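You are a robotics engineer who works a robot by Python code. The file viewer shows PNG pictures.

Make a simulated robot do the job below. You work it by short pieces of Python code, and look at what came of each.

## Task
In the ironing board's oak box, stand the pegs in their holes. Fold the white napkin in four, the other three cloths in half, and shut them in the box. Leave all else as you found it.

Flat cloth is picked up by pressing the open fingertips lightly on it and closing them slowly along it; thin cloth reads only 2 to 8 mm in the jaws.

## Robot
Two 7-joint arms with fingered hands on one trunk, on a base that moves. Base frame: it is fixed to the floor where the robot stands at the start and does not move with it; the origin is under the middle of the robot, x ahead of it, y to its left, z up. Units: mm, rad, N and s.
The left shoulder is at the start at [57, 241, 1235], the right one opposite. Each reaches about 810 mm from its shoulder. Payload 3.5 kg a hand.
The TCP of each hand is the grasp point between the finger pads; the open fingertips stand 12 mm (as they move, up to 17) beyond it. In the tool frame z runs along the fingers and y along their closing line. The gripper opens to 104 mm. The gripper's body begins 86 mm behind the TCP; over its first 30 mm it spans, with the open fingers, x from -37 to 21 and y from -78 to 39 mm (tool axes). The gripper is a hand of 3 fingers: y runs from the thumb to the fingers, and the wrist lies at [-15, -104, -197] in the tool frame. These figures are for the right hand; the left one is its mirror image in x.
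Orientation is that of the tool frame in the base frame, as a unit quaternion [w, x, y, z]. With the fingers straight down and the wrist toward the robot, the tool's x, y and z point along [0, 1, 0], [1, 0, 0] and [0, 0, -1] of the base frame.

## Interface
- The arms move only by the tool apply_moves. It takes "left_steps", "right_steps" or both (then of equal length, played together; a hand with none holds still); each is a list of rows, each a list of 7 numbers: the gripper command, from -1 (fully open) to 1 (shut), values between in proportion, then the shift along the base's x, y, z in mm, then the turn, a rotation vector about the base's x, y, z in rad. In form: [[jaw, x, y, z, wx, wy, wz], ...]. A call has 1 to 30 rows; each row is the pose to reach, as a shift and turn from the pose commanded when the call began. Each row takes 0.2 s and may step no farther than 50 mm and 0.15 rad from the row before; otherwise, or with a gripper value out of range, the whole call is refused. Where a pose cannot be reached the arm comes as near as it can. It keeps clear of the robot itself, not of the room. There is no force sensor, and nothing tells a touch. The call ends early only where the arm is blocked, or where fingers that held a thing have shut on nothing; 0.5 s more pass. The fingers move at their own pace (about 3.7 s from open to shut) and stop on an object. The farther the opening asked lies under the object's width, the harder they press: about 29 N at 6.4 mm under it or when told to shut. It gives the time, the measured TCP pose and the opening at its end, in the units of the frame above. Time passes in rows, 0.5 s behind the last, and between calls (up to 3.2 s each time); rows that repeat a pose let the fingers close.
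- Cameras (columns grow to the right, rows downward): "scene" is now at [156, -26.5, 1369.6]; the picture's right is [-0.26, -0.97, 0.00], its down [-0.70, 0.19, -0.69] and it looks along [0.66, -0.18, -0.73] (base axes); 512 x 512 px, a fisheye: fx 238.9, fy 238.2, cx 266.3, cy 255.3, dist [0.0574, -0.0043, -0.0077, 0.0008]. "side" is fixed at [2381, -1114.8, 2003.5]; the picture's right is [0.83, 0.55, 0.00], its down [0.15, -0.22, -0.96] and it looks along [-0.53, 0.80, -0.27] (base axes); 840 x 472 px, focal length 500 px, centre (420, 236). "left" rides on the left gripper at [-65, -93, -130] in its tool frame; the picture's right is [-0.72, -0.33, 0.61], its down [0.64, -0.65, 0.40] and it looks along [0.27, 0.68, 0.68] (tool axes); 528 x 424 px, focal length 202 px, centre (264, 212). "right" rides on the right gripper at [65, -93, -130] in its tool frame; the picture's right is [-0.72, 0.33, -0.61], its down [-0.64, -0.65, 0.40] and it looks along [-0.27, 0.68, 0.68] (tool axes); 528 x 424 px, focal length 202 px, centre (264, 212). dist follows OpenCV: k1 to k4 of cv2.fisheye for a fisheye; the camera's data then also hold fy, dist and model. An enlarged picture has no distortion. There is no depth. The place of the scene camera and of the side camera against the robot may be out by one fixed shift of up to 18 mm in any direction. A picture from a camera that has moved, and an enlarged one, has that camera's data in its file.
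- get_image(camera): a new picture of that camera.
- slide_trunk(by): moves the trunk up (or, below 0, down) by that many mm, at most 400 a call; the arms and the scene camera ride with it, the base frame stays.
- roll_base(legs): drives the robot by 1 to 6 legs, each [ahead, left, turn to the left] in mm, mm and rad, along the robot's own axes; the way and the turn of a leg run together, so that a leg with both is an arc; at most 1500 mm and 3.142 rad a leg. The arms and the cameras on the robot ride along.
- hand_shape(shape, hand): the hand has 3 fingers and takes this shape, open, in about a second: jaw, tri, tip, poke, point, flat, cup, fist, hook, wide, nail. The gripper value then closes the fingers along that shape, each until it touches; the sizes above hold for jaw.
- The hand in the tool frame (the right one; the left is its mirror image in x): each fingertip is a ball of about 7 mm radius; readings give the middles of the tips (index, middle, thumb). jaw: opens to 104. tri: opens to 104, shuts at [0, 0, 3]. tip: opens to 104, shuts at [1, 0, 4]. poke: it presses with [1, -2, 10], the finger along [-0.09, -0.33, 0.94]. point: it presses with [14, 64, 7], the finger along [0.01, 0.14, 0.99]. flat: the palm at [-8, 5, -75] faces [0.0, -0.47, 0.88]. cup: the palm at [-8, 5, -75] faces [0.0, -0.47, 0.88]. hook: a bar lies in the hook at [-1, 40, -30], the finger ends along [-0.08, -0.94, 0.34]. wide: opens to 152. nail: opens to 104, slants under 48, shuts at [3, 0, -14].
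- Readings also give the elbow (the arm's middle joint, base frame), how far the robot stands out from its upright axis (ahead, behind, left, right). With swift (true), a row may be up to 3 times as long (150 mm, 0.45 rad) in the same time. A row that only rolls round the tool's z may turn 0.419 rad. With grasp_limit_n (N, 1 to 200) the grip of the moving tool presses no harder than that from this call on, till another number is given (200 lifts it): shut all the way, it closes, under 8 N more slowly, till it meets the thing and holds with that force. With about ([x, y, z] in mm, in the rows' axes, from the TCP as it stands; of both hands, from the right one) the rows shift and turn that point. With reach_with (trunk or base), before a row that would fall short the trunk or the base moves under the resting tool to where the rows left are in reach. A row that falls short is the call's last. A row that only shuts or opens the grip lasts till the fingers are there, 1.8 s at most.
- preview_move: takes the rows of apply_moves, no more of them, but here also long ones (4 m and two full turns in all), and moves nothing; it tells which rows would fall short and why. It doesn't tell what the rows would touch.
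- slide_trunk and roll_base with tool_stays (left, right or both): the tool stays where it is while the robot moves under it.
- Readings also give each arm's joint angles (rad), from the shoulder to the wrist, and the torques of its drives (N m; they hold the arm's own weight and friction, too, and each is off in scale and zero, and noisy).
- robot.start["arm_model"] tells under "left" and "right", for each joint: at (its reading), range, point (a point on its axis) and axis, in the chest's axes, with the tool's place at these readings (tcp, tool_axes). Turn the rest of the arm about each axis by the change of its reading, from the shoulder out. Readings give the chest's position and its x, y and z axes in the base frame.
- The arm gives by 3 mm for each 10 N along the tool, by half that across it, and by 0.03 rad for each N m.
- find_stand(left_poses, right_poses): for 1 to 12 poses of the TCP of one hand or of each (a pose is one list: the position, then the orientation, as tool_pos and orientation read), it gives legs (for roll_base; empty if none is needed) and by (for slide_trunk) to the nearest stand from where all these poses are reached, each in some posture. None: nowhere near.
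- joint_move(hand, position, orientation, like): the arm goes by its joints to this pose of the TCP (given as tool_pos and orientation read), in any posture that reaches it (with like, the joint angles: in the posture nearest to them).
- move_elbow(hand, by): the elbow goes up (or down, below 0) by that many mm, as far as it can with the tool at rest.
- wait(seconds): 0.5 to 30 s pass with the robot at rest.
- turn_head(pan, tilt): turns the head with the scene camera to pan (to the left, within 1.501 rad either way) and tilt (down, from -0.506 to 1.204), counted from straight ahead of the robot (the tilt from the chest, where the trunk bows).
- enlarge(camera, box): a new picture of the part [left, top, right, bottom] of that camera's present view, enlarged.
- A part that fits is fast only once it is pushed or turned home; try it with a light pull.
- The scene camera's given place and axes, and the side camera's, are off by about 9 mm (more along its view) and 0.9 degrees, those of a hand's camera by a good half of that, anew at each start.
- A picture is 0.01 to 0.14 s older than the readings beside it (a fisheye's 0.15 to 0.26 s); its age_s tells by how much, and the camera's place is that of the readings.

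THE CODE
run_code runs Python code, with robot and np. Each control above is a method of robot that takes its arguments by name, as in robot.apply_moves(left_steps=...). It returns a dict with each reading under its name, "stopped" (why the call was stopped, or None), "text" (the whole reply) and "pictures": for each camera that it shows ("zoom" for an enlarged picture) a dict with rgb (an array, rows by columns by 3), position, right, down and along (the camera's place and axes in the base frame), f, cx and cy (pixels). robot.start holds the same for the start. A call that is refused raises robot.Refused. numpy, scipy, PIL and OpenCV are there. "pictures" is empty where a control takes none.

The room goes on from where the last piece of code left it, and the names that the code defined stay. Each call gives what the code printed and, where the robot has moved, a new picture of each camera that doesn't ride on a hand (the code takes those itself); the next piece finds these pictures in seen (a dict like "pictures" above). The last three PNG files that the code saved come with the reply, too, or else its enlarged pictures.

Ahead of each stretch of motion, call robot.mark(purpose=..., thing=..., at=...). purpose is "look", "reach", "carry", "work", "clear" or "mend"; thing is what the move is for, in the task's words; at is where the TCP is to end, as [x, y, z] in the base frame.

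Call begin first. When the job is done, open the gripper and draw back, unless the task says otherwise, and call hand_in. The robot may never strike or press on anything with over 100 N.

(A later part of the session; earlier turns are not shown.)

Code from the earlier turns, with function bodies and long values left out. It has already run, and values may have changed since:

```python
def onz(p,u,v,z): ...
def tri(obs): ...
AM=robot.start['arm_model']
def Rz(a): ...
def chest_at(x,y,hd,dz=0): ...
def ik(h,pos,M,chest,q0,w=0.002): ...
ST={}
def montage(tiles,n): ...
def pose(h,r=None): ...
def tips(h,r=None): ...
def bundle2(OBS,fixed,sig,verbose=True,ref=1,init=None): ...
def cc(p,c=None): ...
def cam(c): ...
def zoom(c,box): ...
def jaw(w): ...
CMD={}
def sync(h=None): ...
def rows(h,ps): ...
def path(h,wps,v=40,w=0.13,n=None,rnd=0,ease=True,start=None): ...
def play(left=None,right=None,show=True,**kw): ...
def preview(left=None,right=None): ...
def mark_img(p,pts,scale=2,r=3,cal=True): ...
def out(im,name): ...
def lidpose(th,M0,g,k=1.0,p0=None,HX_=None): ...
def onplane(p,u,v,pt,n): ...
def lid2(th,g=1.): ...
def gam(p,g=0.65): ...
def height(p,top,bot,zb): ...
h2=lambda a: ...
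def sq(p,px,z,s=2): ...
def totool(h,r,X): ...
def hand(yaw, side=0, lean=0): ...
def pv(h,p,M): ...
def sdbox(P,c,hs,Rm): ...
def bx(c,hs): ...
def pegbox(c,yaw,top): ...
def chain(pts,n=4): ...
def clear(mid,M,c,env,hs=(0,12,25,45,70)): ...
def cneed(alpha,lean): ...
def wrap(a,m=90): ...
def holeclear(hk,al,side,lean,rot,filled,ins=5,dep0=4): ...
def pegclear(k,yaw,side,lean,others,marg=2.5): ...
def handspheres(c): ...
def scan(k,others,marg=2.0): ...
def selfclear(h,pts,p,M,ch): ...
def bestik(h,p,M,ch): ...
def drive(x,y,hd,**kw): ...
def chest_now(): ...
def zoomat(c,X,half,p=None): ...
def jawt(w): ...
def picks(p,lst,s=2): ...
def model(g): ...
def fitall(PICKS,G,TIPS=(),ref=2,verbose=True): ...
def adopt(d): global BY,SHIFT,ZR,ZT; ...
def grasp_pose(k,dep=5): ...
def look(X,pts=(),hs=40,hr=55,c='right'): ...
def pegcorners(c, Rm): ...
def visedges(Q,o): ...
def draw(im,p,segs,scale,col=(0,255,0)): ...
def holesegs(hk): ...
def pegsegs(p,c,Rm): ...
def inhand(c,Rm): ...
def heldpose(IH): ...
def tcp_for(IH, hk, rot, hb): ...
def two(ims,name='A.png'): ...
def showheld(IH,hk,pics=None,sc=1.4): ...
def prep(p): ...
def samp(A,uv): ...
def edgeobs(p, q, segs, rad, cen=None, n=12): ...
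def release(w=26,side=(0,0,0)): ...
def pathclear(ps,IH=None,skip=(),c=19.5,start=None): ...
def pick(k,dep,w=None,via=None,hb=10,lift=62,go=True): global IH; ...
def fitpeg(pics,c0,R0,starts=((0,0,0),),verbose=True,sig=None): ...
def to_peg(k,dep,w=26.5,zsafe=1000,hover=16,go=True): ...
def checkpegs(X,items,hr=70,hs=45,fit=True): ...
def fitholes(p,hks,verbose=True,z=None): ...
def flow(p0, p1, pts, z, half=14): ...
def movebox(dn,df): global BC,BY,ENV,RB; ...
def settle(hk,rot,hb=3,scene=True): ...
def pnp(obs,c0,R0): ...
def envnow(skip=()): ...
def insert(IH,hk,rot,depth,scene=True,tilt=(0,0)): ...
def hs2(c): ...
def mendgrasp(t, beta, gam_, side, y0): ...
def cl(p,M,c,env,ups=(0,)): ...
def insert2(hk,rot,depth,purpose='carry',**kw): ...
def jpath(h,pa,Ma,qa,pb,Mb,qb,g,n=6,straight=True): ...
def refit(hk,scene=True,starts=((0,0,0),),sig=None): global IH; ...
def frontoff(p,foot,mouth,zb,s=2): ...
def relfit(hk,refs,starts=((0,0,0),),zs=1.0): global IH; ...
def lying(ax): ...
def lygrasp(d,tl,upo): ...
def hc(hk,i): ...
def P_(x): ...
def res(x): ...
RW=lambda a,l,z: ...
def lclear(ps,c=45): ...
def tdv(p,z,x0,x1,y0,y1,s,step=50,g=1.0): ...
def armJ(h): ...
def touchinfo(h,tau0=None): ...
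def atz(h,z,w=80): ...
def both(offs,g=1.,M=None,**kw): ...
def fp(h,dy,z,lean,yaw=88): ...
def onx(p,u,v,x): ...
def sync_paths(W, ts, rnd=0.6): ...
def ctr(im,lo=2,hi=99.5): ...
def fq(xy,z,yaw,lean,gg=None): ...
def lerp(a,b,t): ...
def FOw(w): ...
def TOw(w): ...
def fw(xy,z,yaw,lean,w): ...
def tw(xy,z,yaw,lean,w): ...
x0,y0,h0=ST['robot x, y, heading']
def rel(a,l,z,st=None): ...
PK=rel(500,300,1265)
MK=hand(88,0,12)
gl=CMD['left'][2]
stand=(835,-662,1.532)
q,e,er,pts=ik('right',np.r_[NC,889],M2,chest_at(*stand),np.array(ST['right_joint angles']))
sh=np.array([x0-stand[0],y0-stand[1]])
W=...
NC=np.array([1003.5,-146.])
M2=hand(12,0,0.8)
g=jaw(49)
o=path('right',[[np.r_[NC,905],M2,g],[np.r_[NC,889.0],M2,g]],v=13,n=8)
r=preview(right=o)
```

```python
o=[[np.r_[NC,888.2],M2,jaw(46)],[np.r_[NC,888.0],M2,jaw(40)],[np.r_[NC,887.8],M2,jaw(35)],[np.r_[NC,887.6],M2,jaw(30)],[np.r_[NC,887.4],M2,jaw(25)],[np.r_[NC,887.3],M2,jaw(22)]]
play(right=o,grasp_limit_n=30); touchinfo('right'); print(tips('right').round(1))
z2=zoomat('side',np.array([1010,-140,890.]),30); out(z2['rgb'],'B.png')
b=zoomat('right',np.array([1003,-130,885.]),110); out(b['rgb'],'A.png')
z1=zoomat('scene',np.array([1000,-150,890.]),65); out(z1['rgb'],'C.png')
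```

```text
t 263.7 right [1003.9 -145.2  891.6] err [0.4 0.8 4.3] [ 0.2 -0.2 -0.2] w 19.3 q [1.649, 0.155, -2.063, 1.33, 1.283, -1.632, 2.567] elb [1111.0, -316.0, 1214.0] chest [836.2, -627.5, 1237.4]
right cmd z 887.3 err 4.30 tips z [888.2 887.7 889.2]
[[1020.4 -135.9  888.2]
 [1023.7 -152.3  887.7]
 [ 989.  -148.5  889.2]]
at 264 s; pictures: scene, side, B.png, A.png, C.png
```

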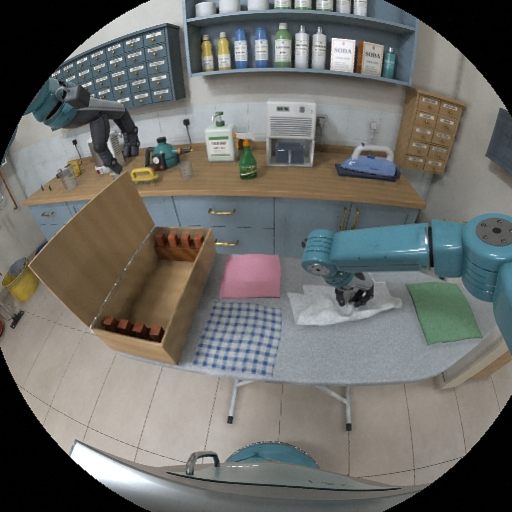

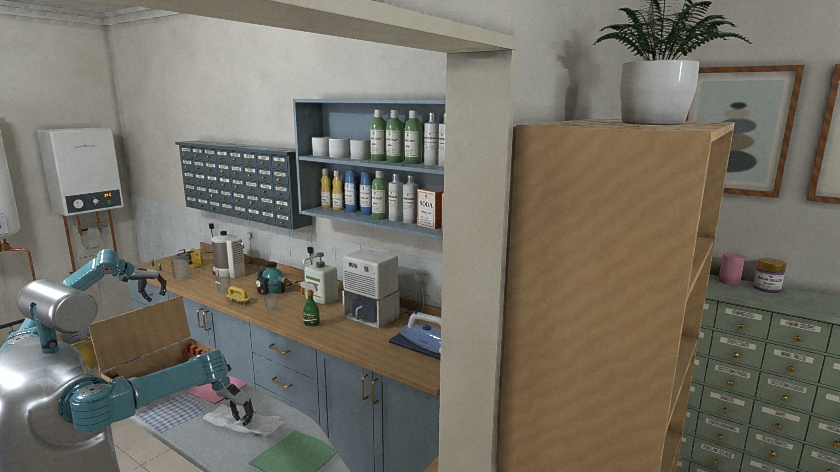

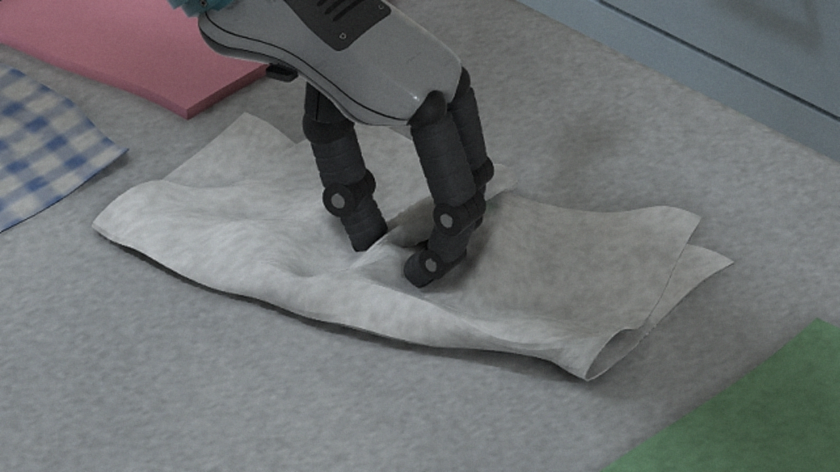

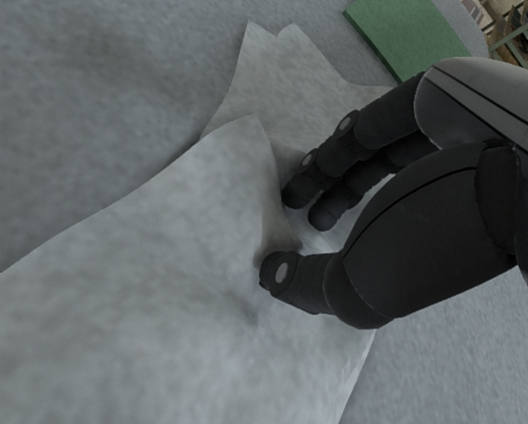

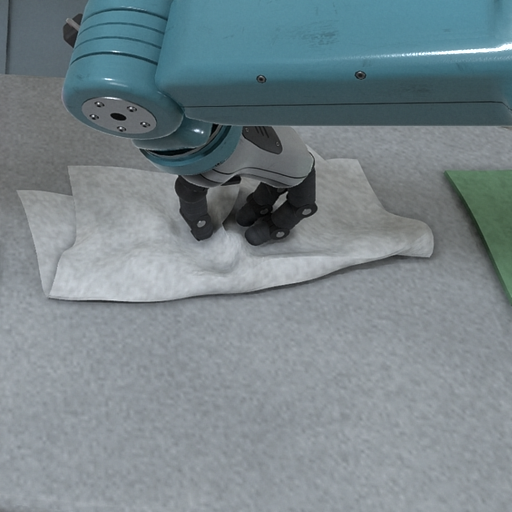

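```python
pk=tri([(cc(b),255,115),(cc(z2),503,185)]); print('peak',pk)
print('top R',tri([(cc(b),248,20),(cc(z2),700,216),(cc(z1),358,159)]))
print('bot R',tri([(cc(b),293,24),(cc(z2),733,262)]))
print('top L',onz(cc(z1),68,166,884),'bot L',onz(cc(z1),17,190,882),'fold L',onz(cc(z1),48,298,884),'fold R',onz(cc(z1),433,256,884))
out(tdv(z1,884,820,1180,-260,-20,2.5,step=25),'C.png')
e=zoomat('side',np.array([1010,-140,890.]),16); out(e['rgb'],'B.png')
f=zoomat('right',np.array([995,-105,895.]),60); out(ctr(f['rgb'],10),'A.png')
```

```text
peak (array([1020.93,  -98.45,  899.18]), array([3.12, 3.12]))
top R (array([1111.66,  -58.48,  882.12]), array([17.74, 11.14, 20.29]))
bot R (array([1129.67,  -64.42,  878.63]), array([0.2, 0.2]))
top L [889.38 -89.8  884.  ] bot L [ 847.47 -115.72  882.  ] fold L [ 869.97 -212.88  884.  ] fold R [1154.37 -160.73  884.  ]
at 264 s; pictures: C.png, B.png, A.png
```

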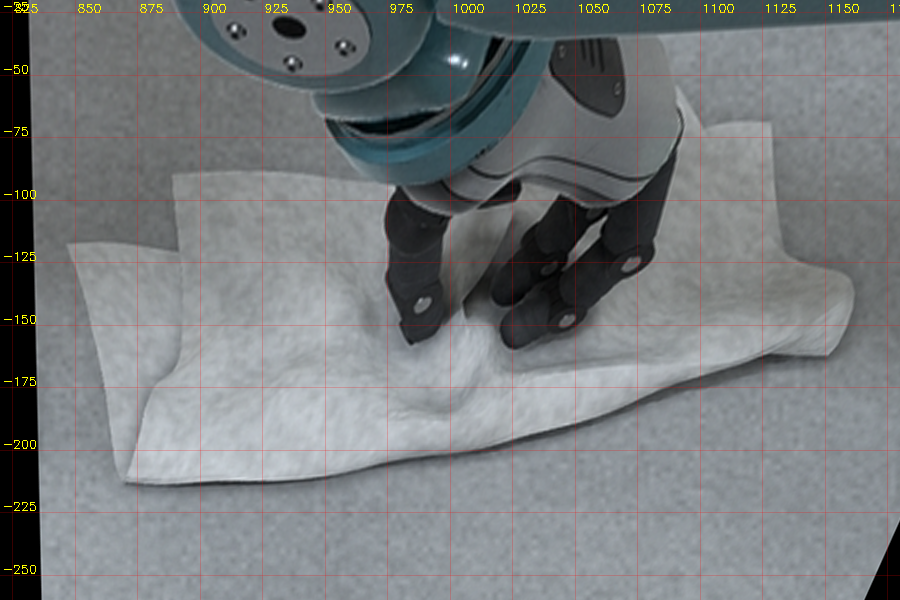

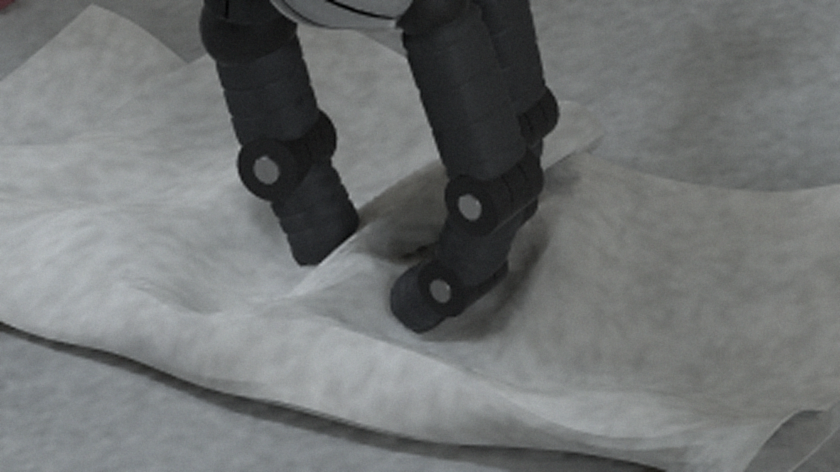

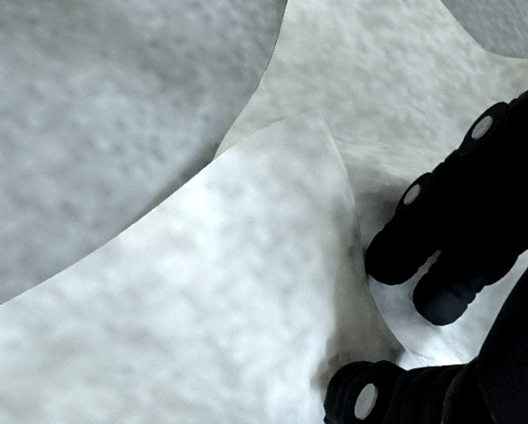

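```python
robot.mark(purpose='mend',thing='white napkin',at=[float(NC[0]),float(NC[1]),890.])
o=[[np.r_[NC,z],M2,jaw(w)] for z,w in[(888.6,26),(889.0,32),(889.2,38),(889.3,44),(889.4,50),(889.5,54)]]
play(right=o); touchinfo('right'); print(tips('right').round(1))
z2=zoomat('side',np.array([1010,-140,890.]),30); out(z2['rgb'],'B.png')
b=zoomat('right',np.array([1003,-130,885.]),110); out(b['rgb'],'A.png')
z1=zoomat('scene',np.array([1000,-150,890.]),65); out(tdv(z1,884,820,1180,-260,-20,2.5,step=25),'C.png')
```

```text
t 266.3 right [1002.2 -145.4  891.9] err [-1.3  0.6  2.4] [-0.   0.2  0. ] w 54.7 q [1.651, 0.157, -2.059, 1.333, 1.285, -1.628, 2.566] elb [1112.0, -316.0, 1215.0] chest [836.0, -627.2, 1237.3]
right cmd z 889.5 err 2.40 tips z [888.  888.3 887.9]
[[1031.9 -133.3  888. ]
 [1039.  -148.8  888.3]
 [ 966.8 -152.3  887.9]]
at 268 s; pictures: scene, side, B.png, A.png, C.png
```

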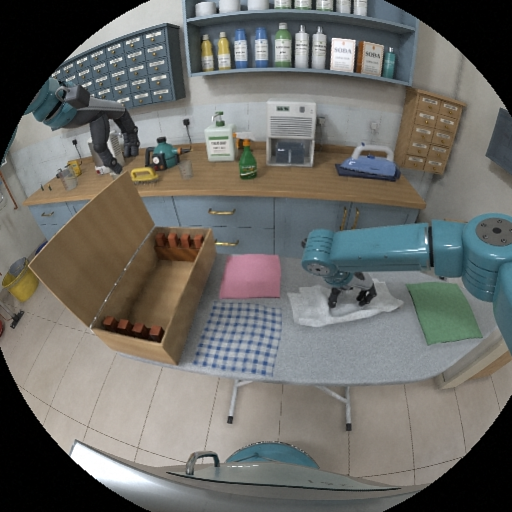

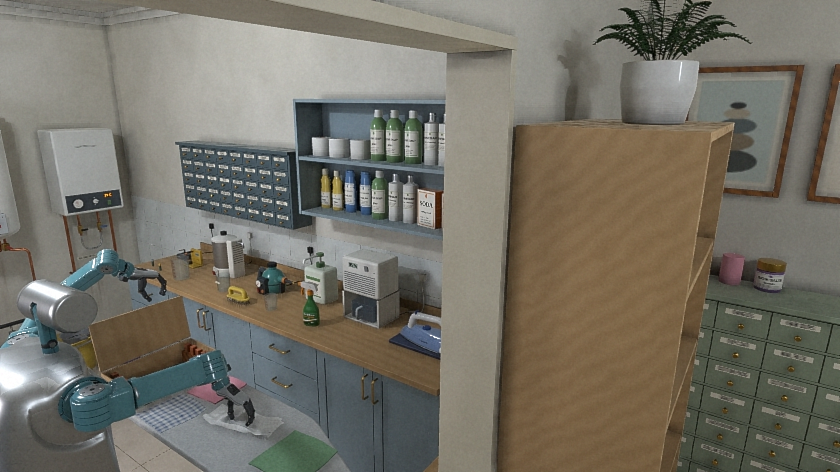

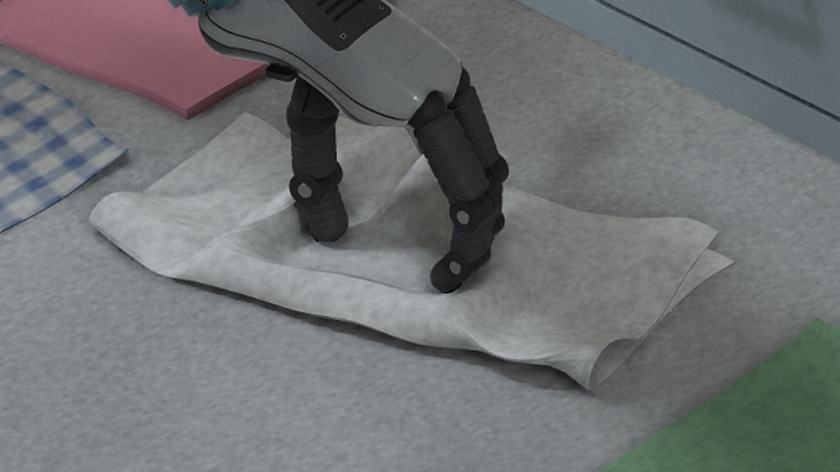

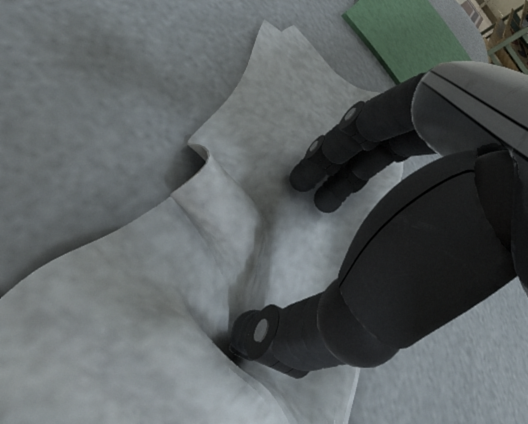

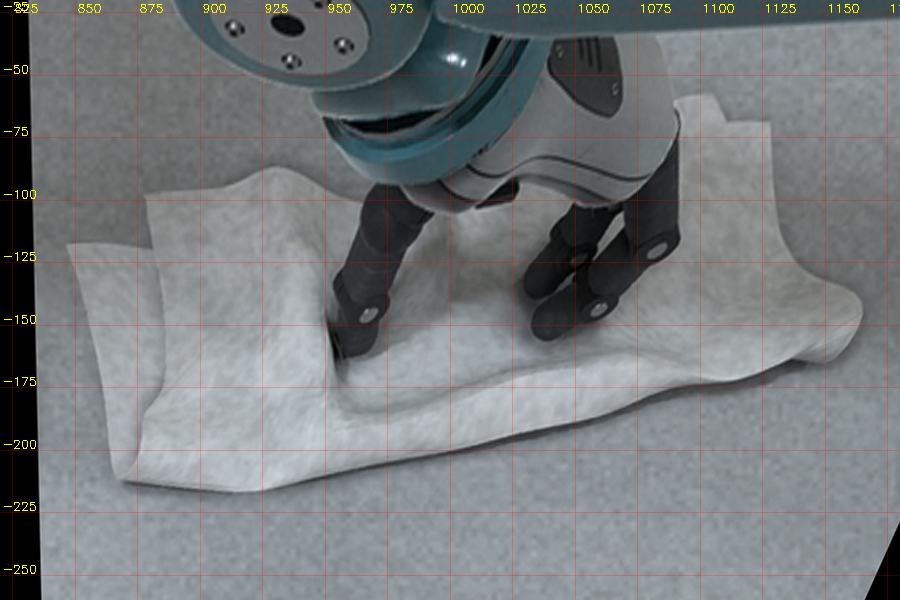

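```python
g=jaw(50); NF=np.array([1013.,-197.]); M2=hand(11,0,0.8)
W={'right':[[np.r_[NC,914],M2,g],[np.array([1008.5,-178,914]),M2,g],[np.array([1009.5,-182,900]),M2,g],[np.r_[NF,890.2],M2,g]]}
o=sync_paths(W,[3,6,8,12],rnd=.4)
r=preview(**o)
if 'every row' in r['text']:
    robot.mark(purpose='reach',thing='white napkin',at=[float(NF[0]),float(NF[1]),890.])
    play(**o); touchinfo('right'); print(tips('right').round(1))
    z2=zoomat('side',np.array([1010,-150,890.]),30); out(z2['rgb'],'B.png')
    b=zoomat('right',np.array([1003,-160,885.]),130); out(b['rgb'],'A.png')
    z1=zoomat('scene',np.array([1000,-150,890.]),65); out(tdv(z1,884,820,1180,-260,-20,2.5,step=25),'C.png')
```

```text
every row is in reach
right fingertips at the last pose, as now bent (base frame): [[1045.0, -185.0, 887.0], [1048.0, -201.0, 887.0], [971.0, -205.0, 887.0]]
t 270.5 right [1012.4 -196.1  892.3] err [-0.6  0.9  2.1] [0.1 0.2 0. ] w 49.5 q [1.679, 0.25, -2.073, 1.604, 1.288, -1.672, 2.751] elb [1140.0, -321.0, 1223.0] chest [836.1, -627.0, 1237.5]
right cmd z 890.2 err 2.10 tips z [888.5 888.1 888.8]
[[1042.3 -184.5  888.5]
 [1046.1 -200.   888.1]
 [ 980.8 -201.   888.8]]
at 271 s; pictures: scene, side, B.png, A.png, C.png
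```

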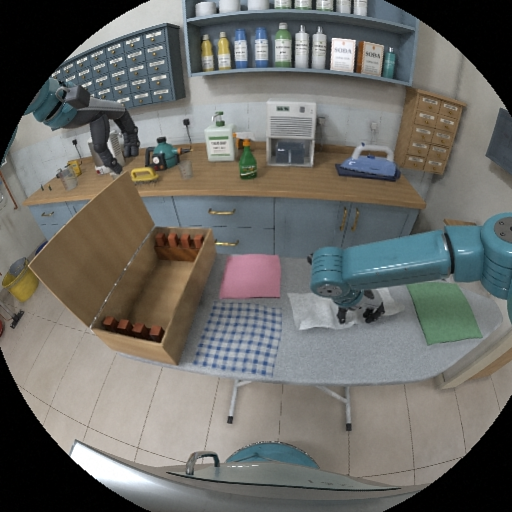

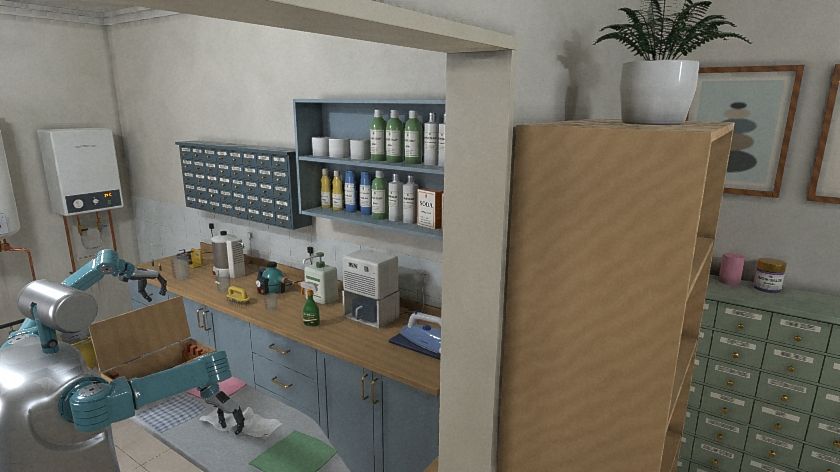

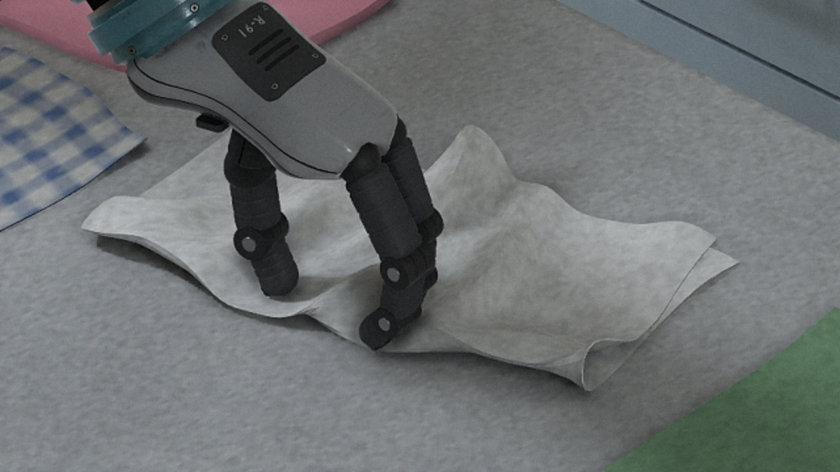

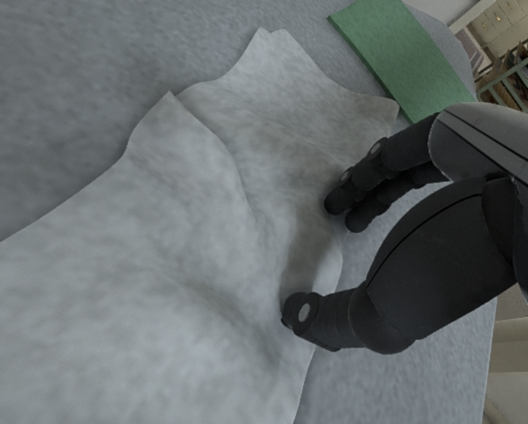

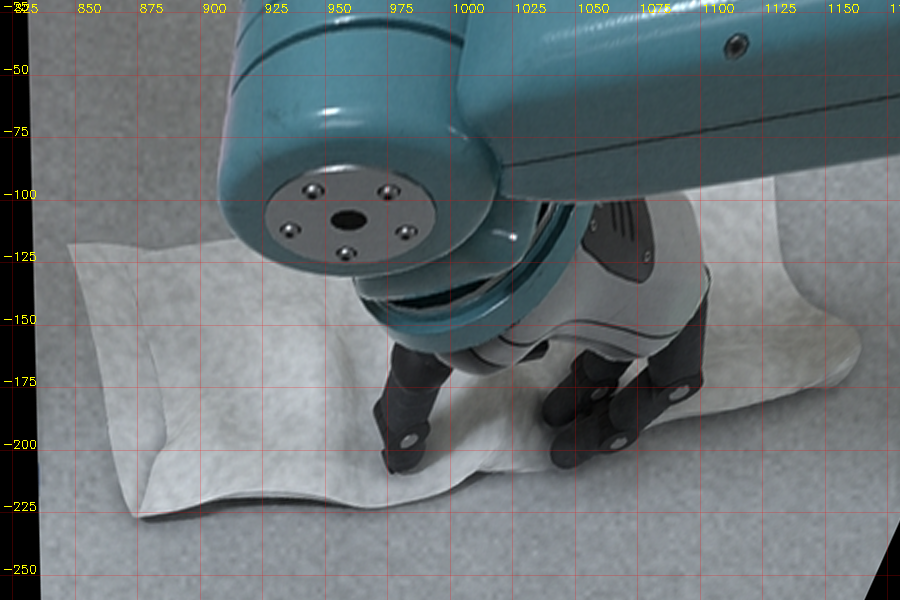

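```python
MO=np.array([-11,32.6,4.4]); mp=CMD['right'][0]+CMD['right'][1]@MO; print(mp)
def mw(yaw,lean,dz=0):
    M=hand(yaw,0,lean); return [mp+[0,0,dz]-M@MO,M,g]
W={'right':[mw(13,-4,.5),mw(20,-4,.5),mw(22,0.8,0)]}
o=sync_paths(W,[2,4,7],rnd=.3)
play(**o); touchinfo('right'); print(tips('right').round(1))
z2=zoomat('side',np.array([1010,-170,890.]),20); out(z2['rgb'],'B.png')
z1=zoomat('scene',np.array([1000,-150,890.]),65); out(tdv(z1,884,820,1180,-260,-20,2.5,step=25),'C.png')
```

```text
[1047.16 -201.57  886.26]
t 272.4 right [1011.9 -203.1  891.9] err [-0.86  0.5   1.7 ] [ 0.1  0.2 -0.1] w 49.2 q [1.71, 0.283, -2.119, 1.733, 1.194, -1.618, 2.686] elb [1150.0, -323.0, 1231.0] chest [836.0, -627.1, 1237.5]
right cmd z 890.2 err 1.70 tips z [888.1 887.7 888.3]
[[1038.2 -186.4  888.1]
 [1045.8 -200.6  887.7]
 [ 982.9 -215.1  888.3]]
at 272 s; pictures: scene, side, B.png, C.png
```

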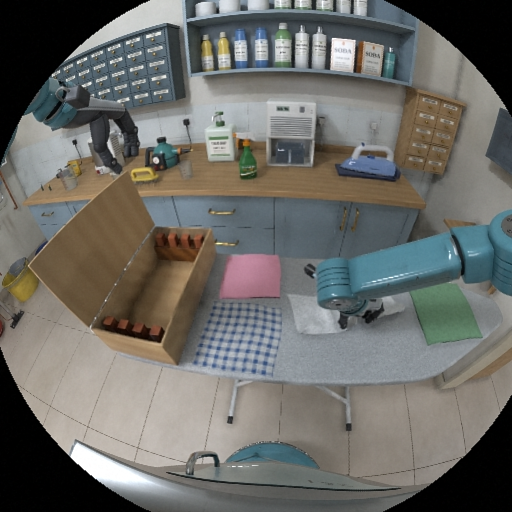

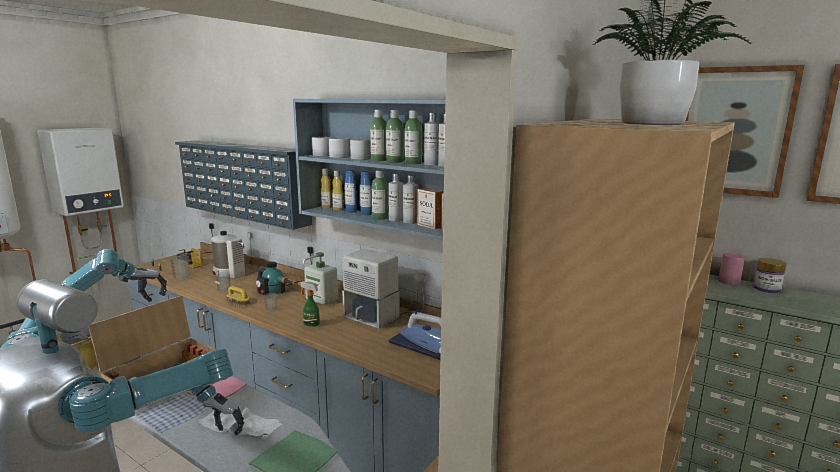

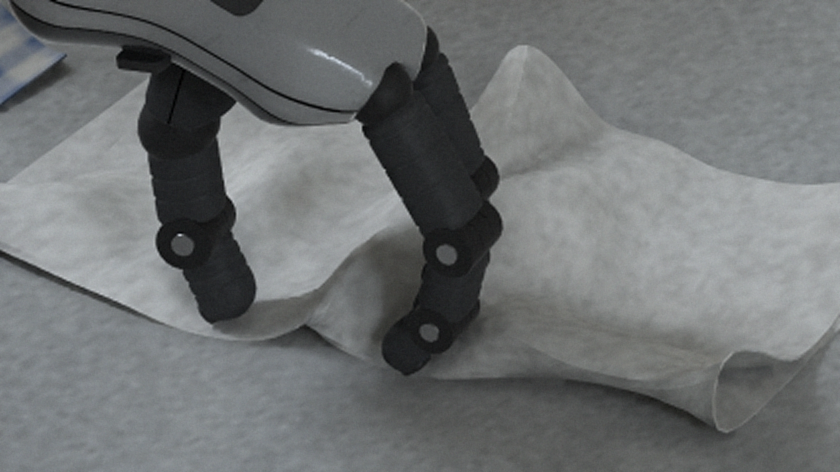

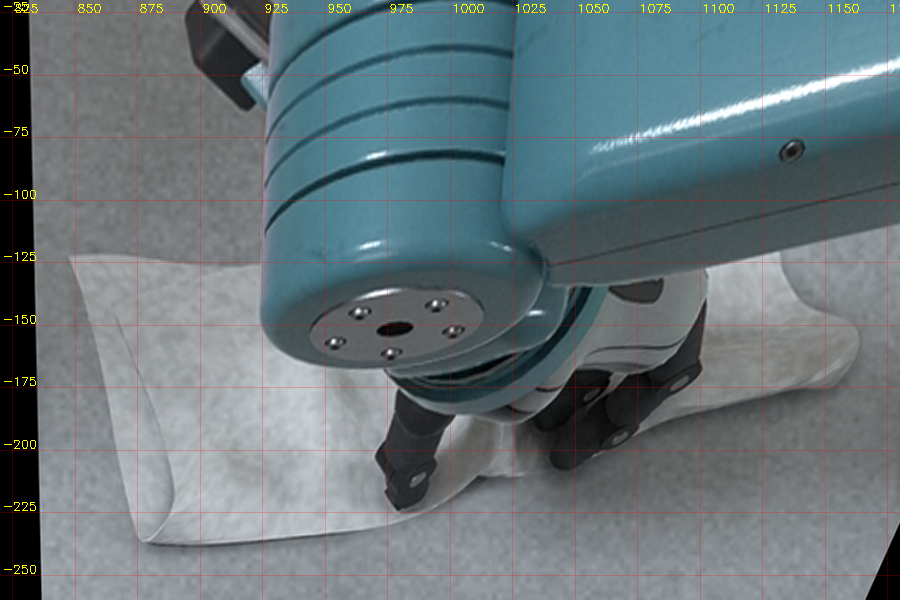

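```python
p,M,_=CMD['right']
o=[[p+[0,0,-.1*i],M,jaw(w)] for i,w in enumerate([45,40,35,30,25,21])]
play(right=o,grasp_limit_n=25); touchinfo('right'); print(tips('right').round(1))
z2=zoomat('side',np.array([1010,-160,890.]),28); out(z2['rgb'],'B.png')
b=zoomat('right',np.array([1003,-160,885.]),130); out(b['rgb'],'A.png')
z1=zoomat('scene',np.array([1000,-170,890.]),65); out(z1['rgb'],'C.png')
```

```text
t 275.2 right [1012.6 -203.3  890.8] err [-0.16  0.3   1.1 ] [ 0.1 -0.1 -0.2] w 12.4 q [1.709, 0.281, -2.121, 1.73, 1.194, -1.618, 2.688] elb [1149.0, -323.0, 1231.0] chest [836.2, -627.0, 1237.4]
right cmd z 889.7 err 1.10 tips z [887.7 887.8 891. ]
[[1019.9 -194.   887.7]
 [1027.6 -209.1  887.8]
 [1007.7 -204.3  891. ]]
at 276 s; pictures: scene, side, B.png, A.png, C.png
```

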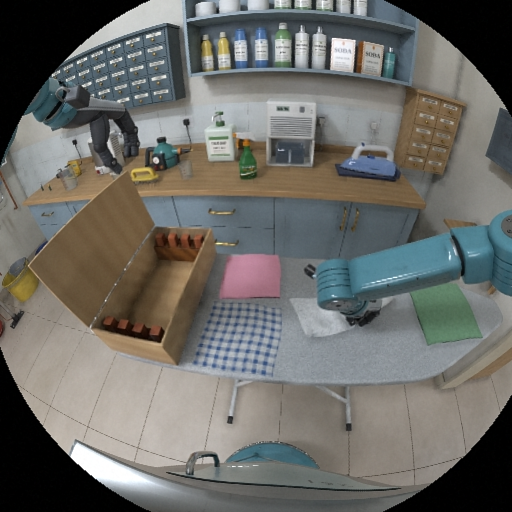

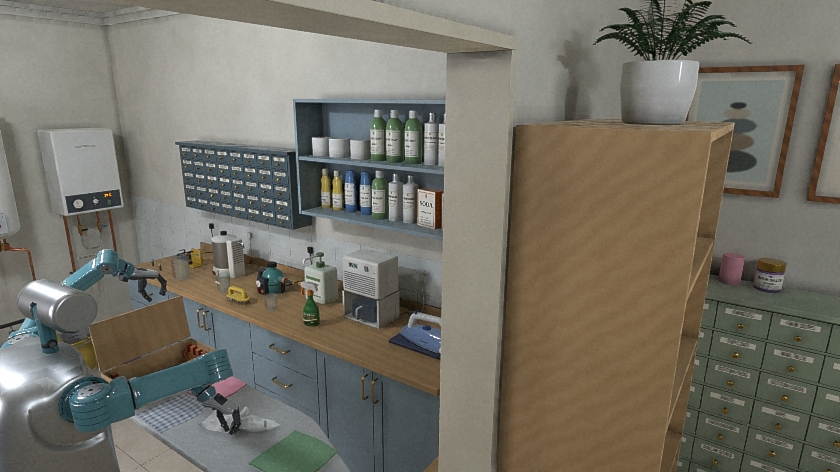

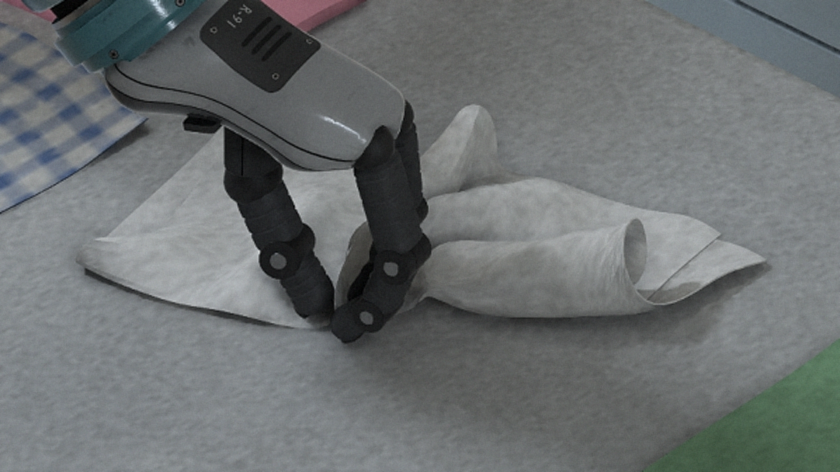

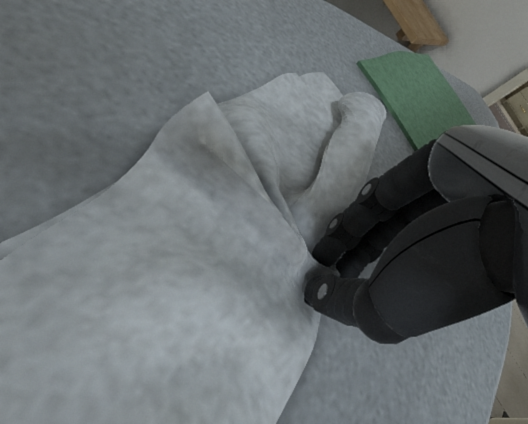

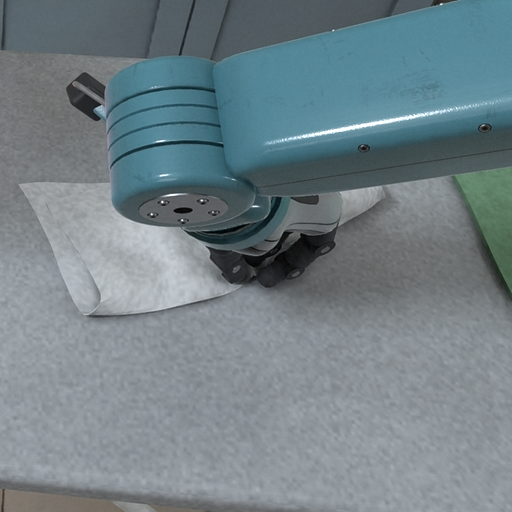

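```python
z2=zoomat('side',np.array([1020,-195,895.]),11); out(ctr(z2['rgb'],1),'B.png')
b=zoomat('right',np.array([1012,-190,890.]),40); out(ctr(b['rgb'],10),'A.png')
z1=zoomat('scene',np.array([1015,-200,890.]),20); out(ctr(z1['rgb'],1),'C.png')
```

```text
at 276 s; pictures: B.png, A.png, C.png
```

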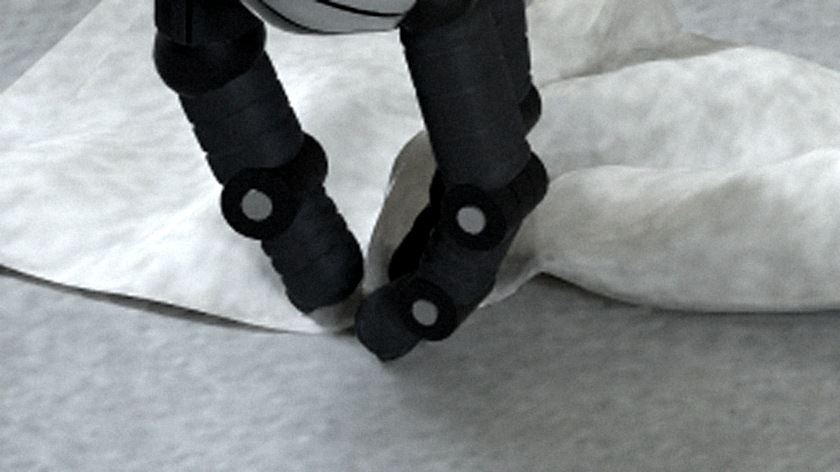

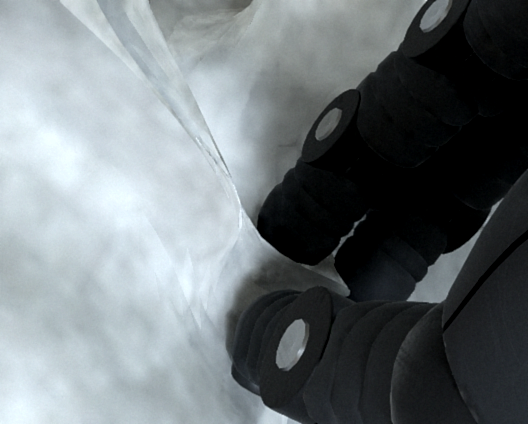

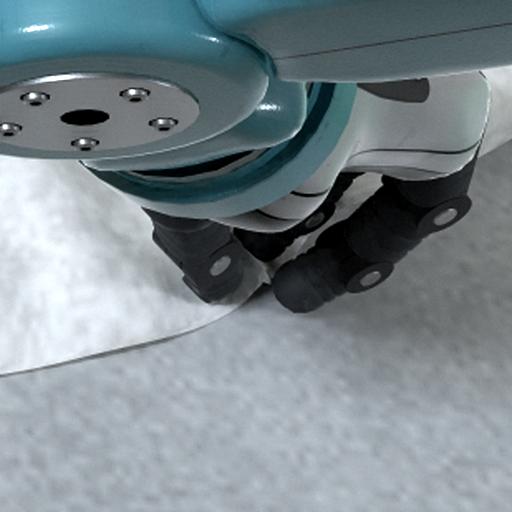

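```python
p,M,_=CMD['right']
play(right=[[p,M,1.],[p,M,1.]],grasp_limit_n=20); print(tips('right').round(1))
robot.mark(purpose='work',thing='white napkin',at=[1010.,-195.,950.])
o=path('right',[[p+[0,0,20],M,1.],[np.array([1009,-190,955.]),hand(16,0,0),1.]],v=12,rnd=.4)
play(right=o); print(tips('right').round(1))
z2=zoomat('side',np.array([1010,-160,910.]),30); out(z2['rgb'],'B.png')
b=zoomat('right',np.array([1003,-150,910.]),150); out(b['rgb'],'A.png')
z1=zoomat('scene',np.array([1000,-170,900.]),65); out(z1['rgb'],'C.png')
```

```text
t 276.8 right [1012.1 -203.4  890.7] err [-0.66  0.2   1.  ] [ 0.1  0.1 -0.2] w 6.2 q [1.709, 0.281, -2.121, 1.73, 1.194, -1.618, 2.69] elb [1149.0, -323.0, 1230.0] chest [836.1, -627.0, 1237.4]
[[1018.3 -196.   888. ]
 [1020.2 -212.3  891.2]
 [1008.6 -205.   889.6]]
t 279.1 right [1008.6 -190.   955.1] err [-0.4  0.   0.1] [-0.1 -0.2  0. ] w 2.5 q [1.817, 0.29, -2.028, 1.7, 1.351, -1.714, 2.653] elb [1151.0, -324.0, 1265.0] chest [836.2, -626.9, 1237.6]
[[1015.1 -182.   951.2]
 [1014.2 -198.5  953.5]
 [1004.9 -191.3  954.1]]
at 279 s; pictures: scene, side, B.png, A.png, C.png
```

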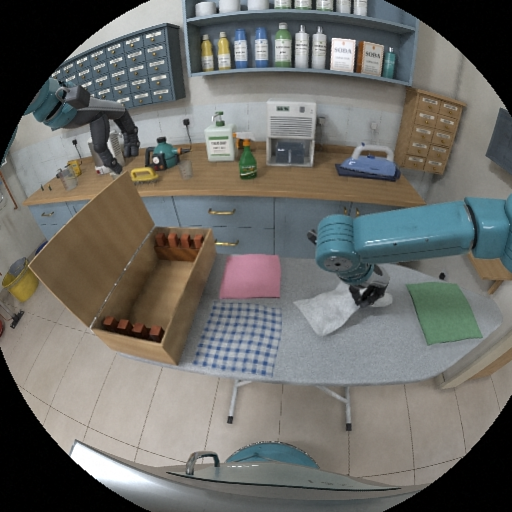

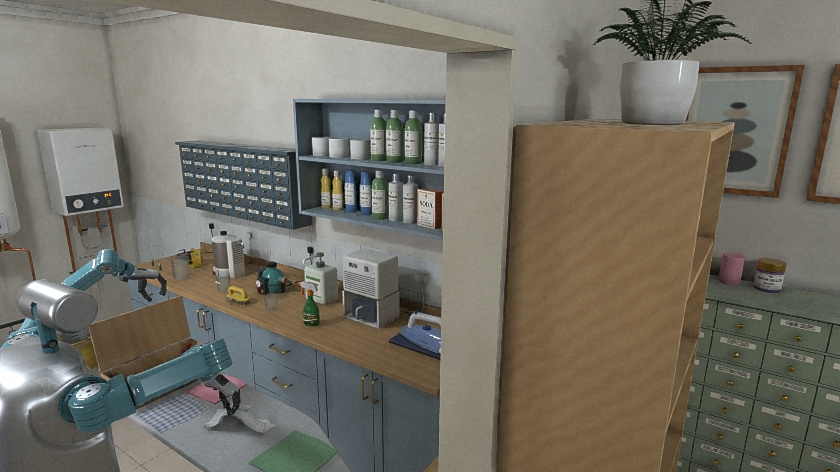

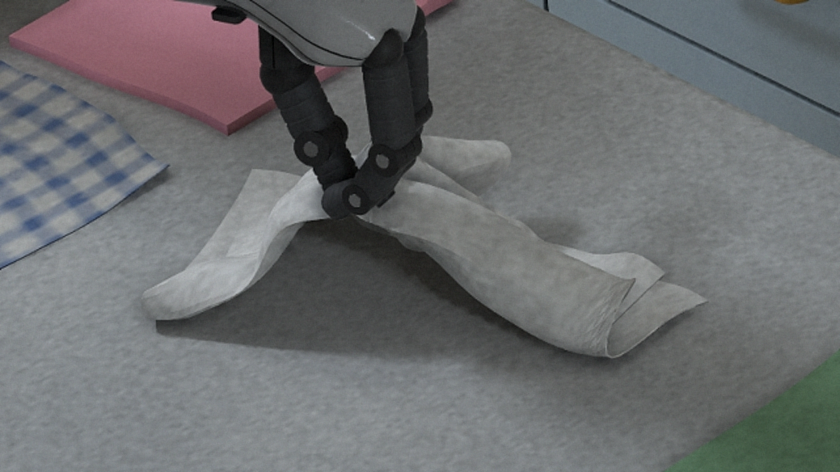

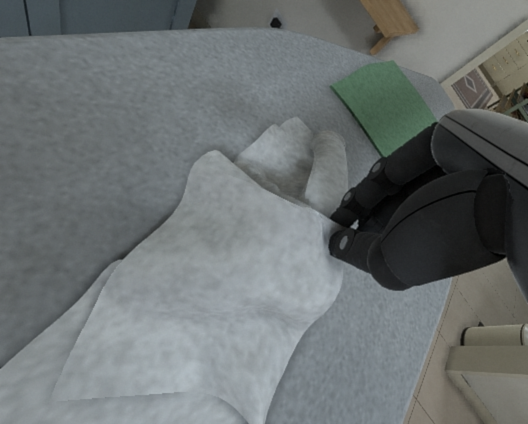

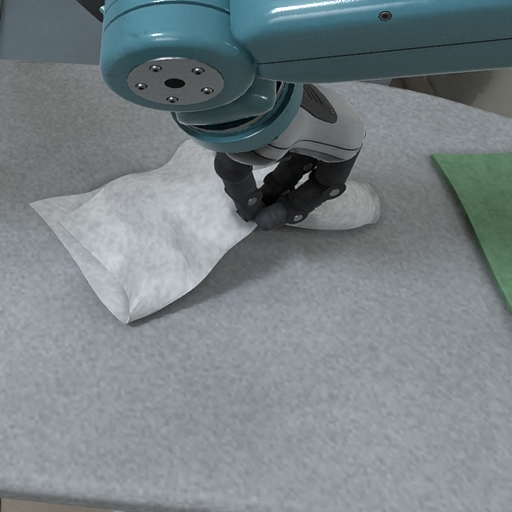

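```python
o=path('right',[[np.array([1006,-178,1020.]),hand(16,0,0),1.],[np.array([1003,-170,1095.]),hand(16,0,0),1.]],v=18,rnd=.4)
r=preview(right=o)
if 'every row' in r['text']:
    play(right=o); print(tips('right').round(1))
    z2=zoomat('side',np.array([1005,-150,1000.]),40); out(z2['rgb'],'B.png')
    b=cam('right'); l=zoomat('left',np.array([1005,-150,1000.]),70); two([b['rgb'],l['rgb']],'A.png')
    z1=zoomat('scene',np.array([1000,-150,990.]),65); out(z1['rgb'],'C.png')
```

```text
every row is in reach
right fingertips at the last pose, as now bent (base frame): [[1010.0, -162.0, 1091.0], [1007.0, -179.0, 1094.0], [999.0, -171.0, 1094.0]]
t 281.7 right [1002.6 -169.9 1095. ] err [-0.4  0.1  0. ] [-0.1 -0.2  0. ] w 0.0 q [2.147, 0.262, -2.007, 1.616, 1.623, -1.784, 2.45] elb [1141.0, -348.0, 1360.0] chest [836.1, -626.7, 1237.5]
[[1011.4 -165.1 1091.7]
 [1007.  -179.9 1093.4]
 [1001.5 -174.  1094.2]]
at 283 s; pictures: scene, side, B.png, A.png, C.png
```

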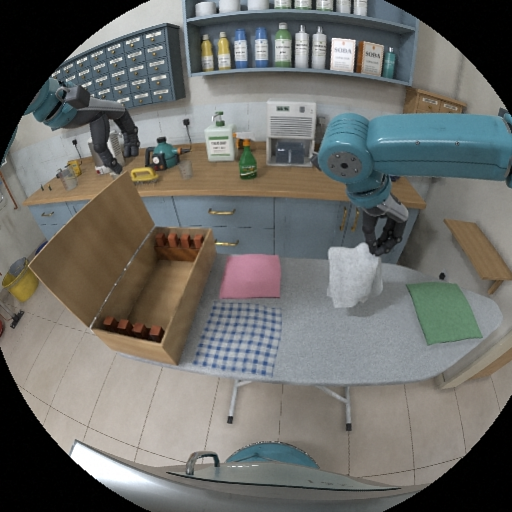

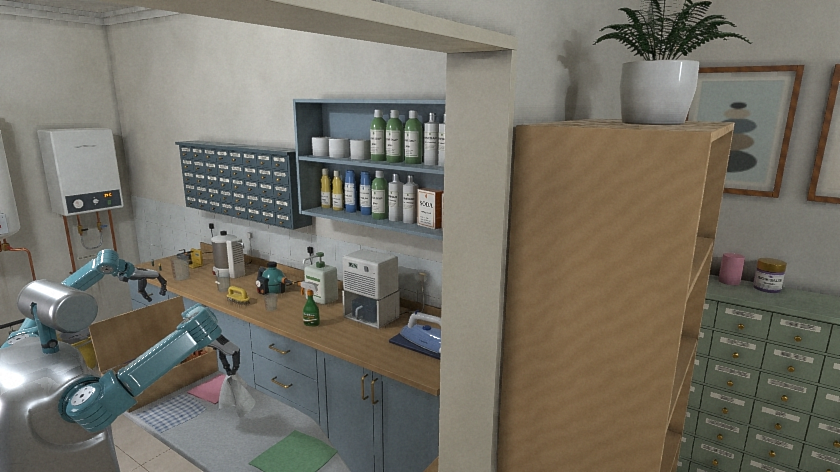

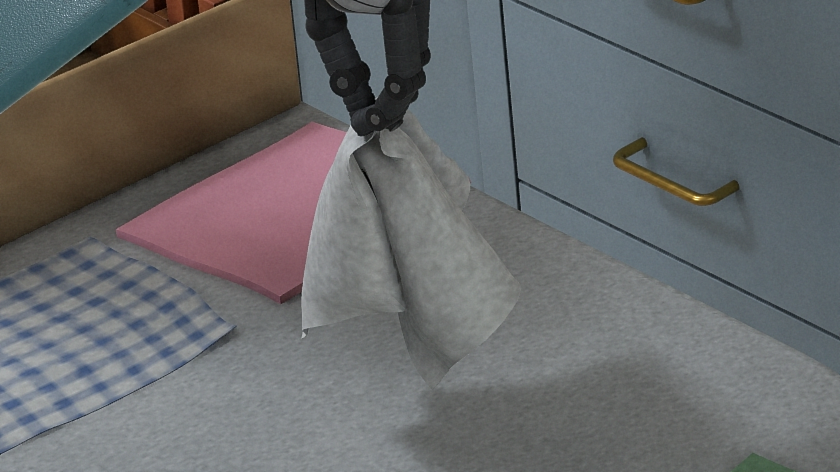

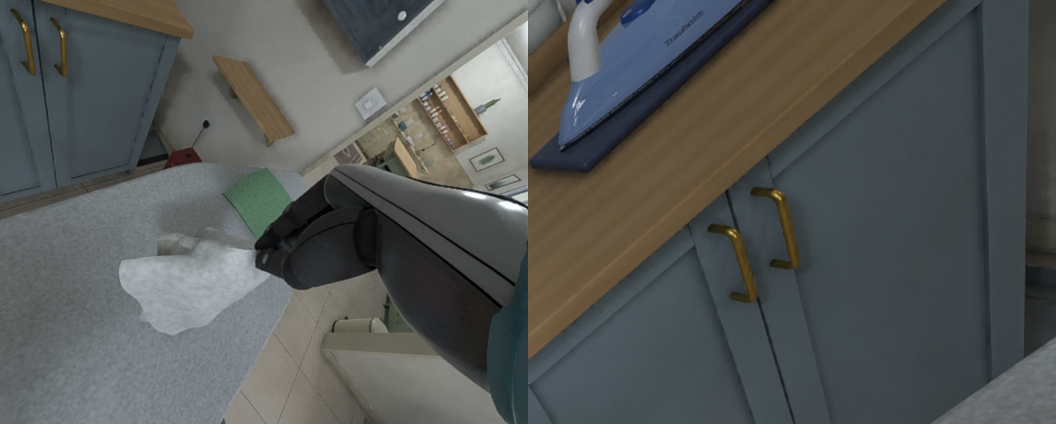

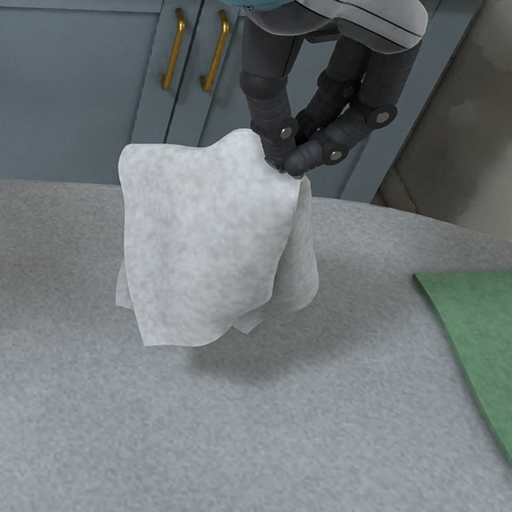

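```python
bz=zoomat('right',np.array([975,-130,1010.]),75); out(ctr(bz['rgb'],2),'A.png')
z2=zoomat('side',np.array([1000,-150,1000.]),30); out(ctr(z2['rgb'],1),'B.png')
z1=zoomat('scene',np.array([990,-150,1010.]),42); out(ctr(z1['rgb'],1),'C.png')
print(ST['right_grip_width'])
```

```text
0.0
at 283 s; pictures: A.png, B.png, C.png
```

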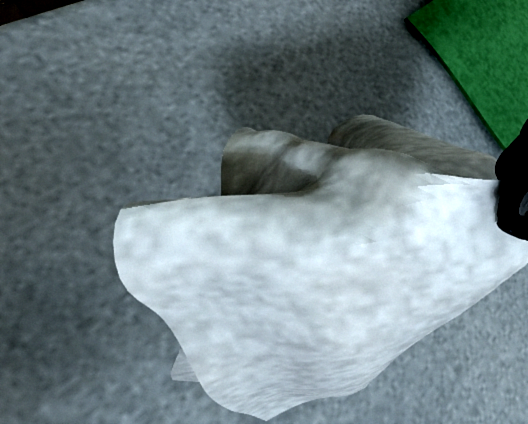

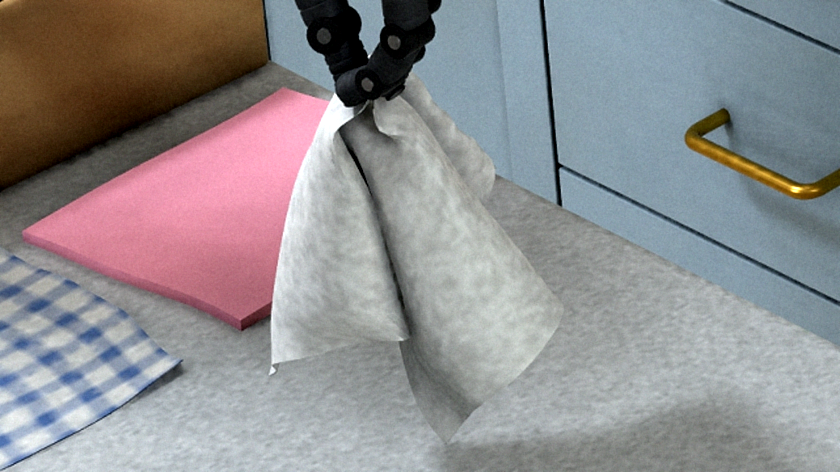

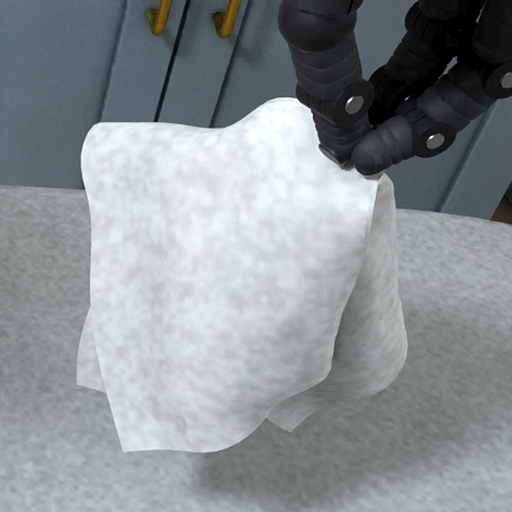

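```python
S_,Z_,B_=cc(z1),cc(z2),cc(bz)
print('corner outer L',tri([(S_,123,451),(Z_,272,364),(B_,267,421)]))
print('corner inner L',tri([(S_,77,385),(Z_,269,376),(B_,171,378)]))
print('fold end L',tri([(S_,329,378),(Z_,408,339)]))
print('bottom',tri([(S_,291,432),(Z_,445,445)]))
print('right lobe',tri([(S_,405,365),(Z_,562,318)]), tri([(Z_,562,318),(B_,360,117)]))
print('ridge end',tri([(S_,97,124),(Z_,493,168),(B_,120,209)]))
print('ridge top',tri([(S_,283,98),(Z_,413,72)]))
print('lobe 2',tri([(Z_,485,200),(B_,235,130)]),tri([(Z_,562,318),(B_,235,130)]))
```

```text
corner outer L (array([ 950.98, -198.8 ,  941.95]), array([2.02, 1.97, 0.62]))
corner inner L (array([ 935.33, -169.69,  927.88]), array([ 9.94, 17.82,  9.19]))
fold end L (array([1028.5 , -182.49,  974.65]), array([1.75, 1.75]))
bottom (array([1032.13, -170.21,  917.63]), array([0.27, 0.27]))
right lobe (array([1072.1 , -147.25,  965.78]), array([16.92, 16.92])) (array([1057.08, -121.45,  964.29]), array([0.9, 0.9]))
ridge end (array([951.35, -84.83, 994.93]), array([17.93, 13.82, 16.63]))
ridge top (array([ 993.21, -139.76, 1077.13]), array([2.1, 2.1]))
lobe 2 (array([ 989.76, -102.21,  992.78]), array([4.84, 4.84])) (array([1017.01,  -90.7 ,  932.92]), array([1.56, 1.56]))
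at 283 s; pictures: none, as the robot has not moved
```

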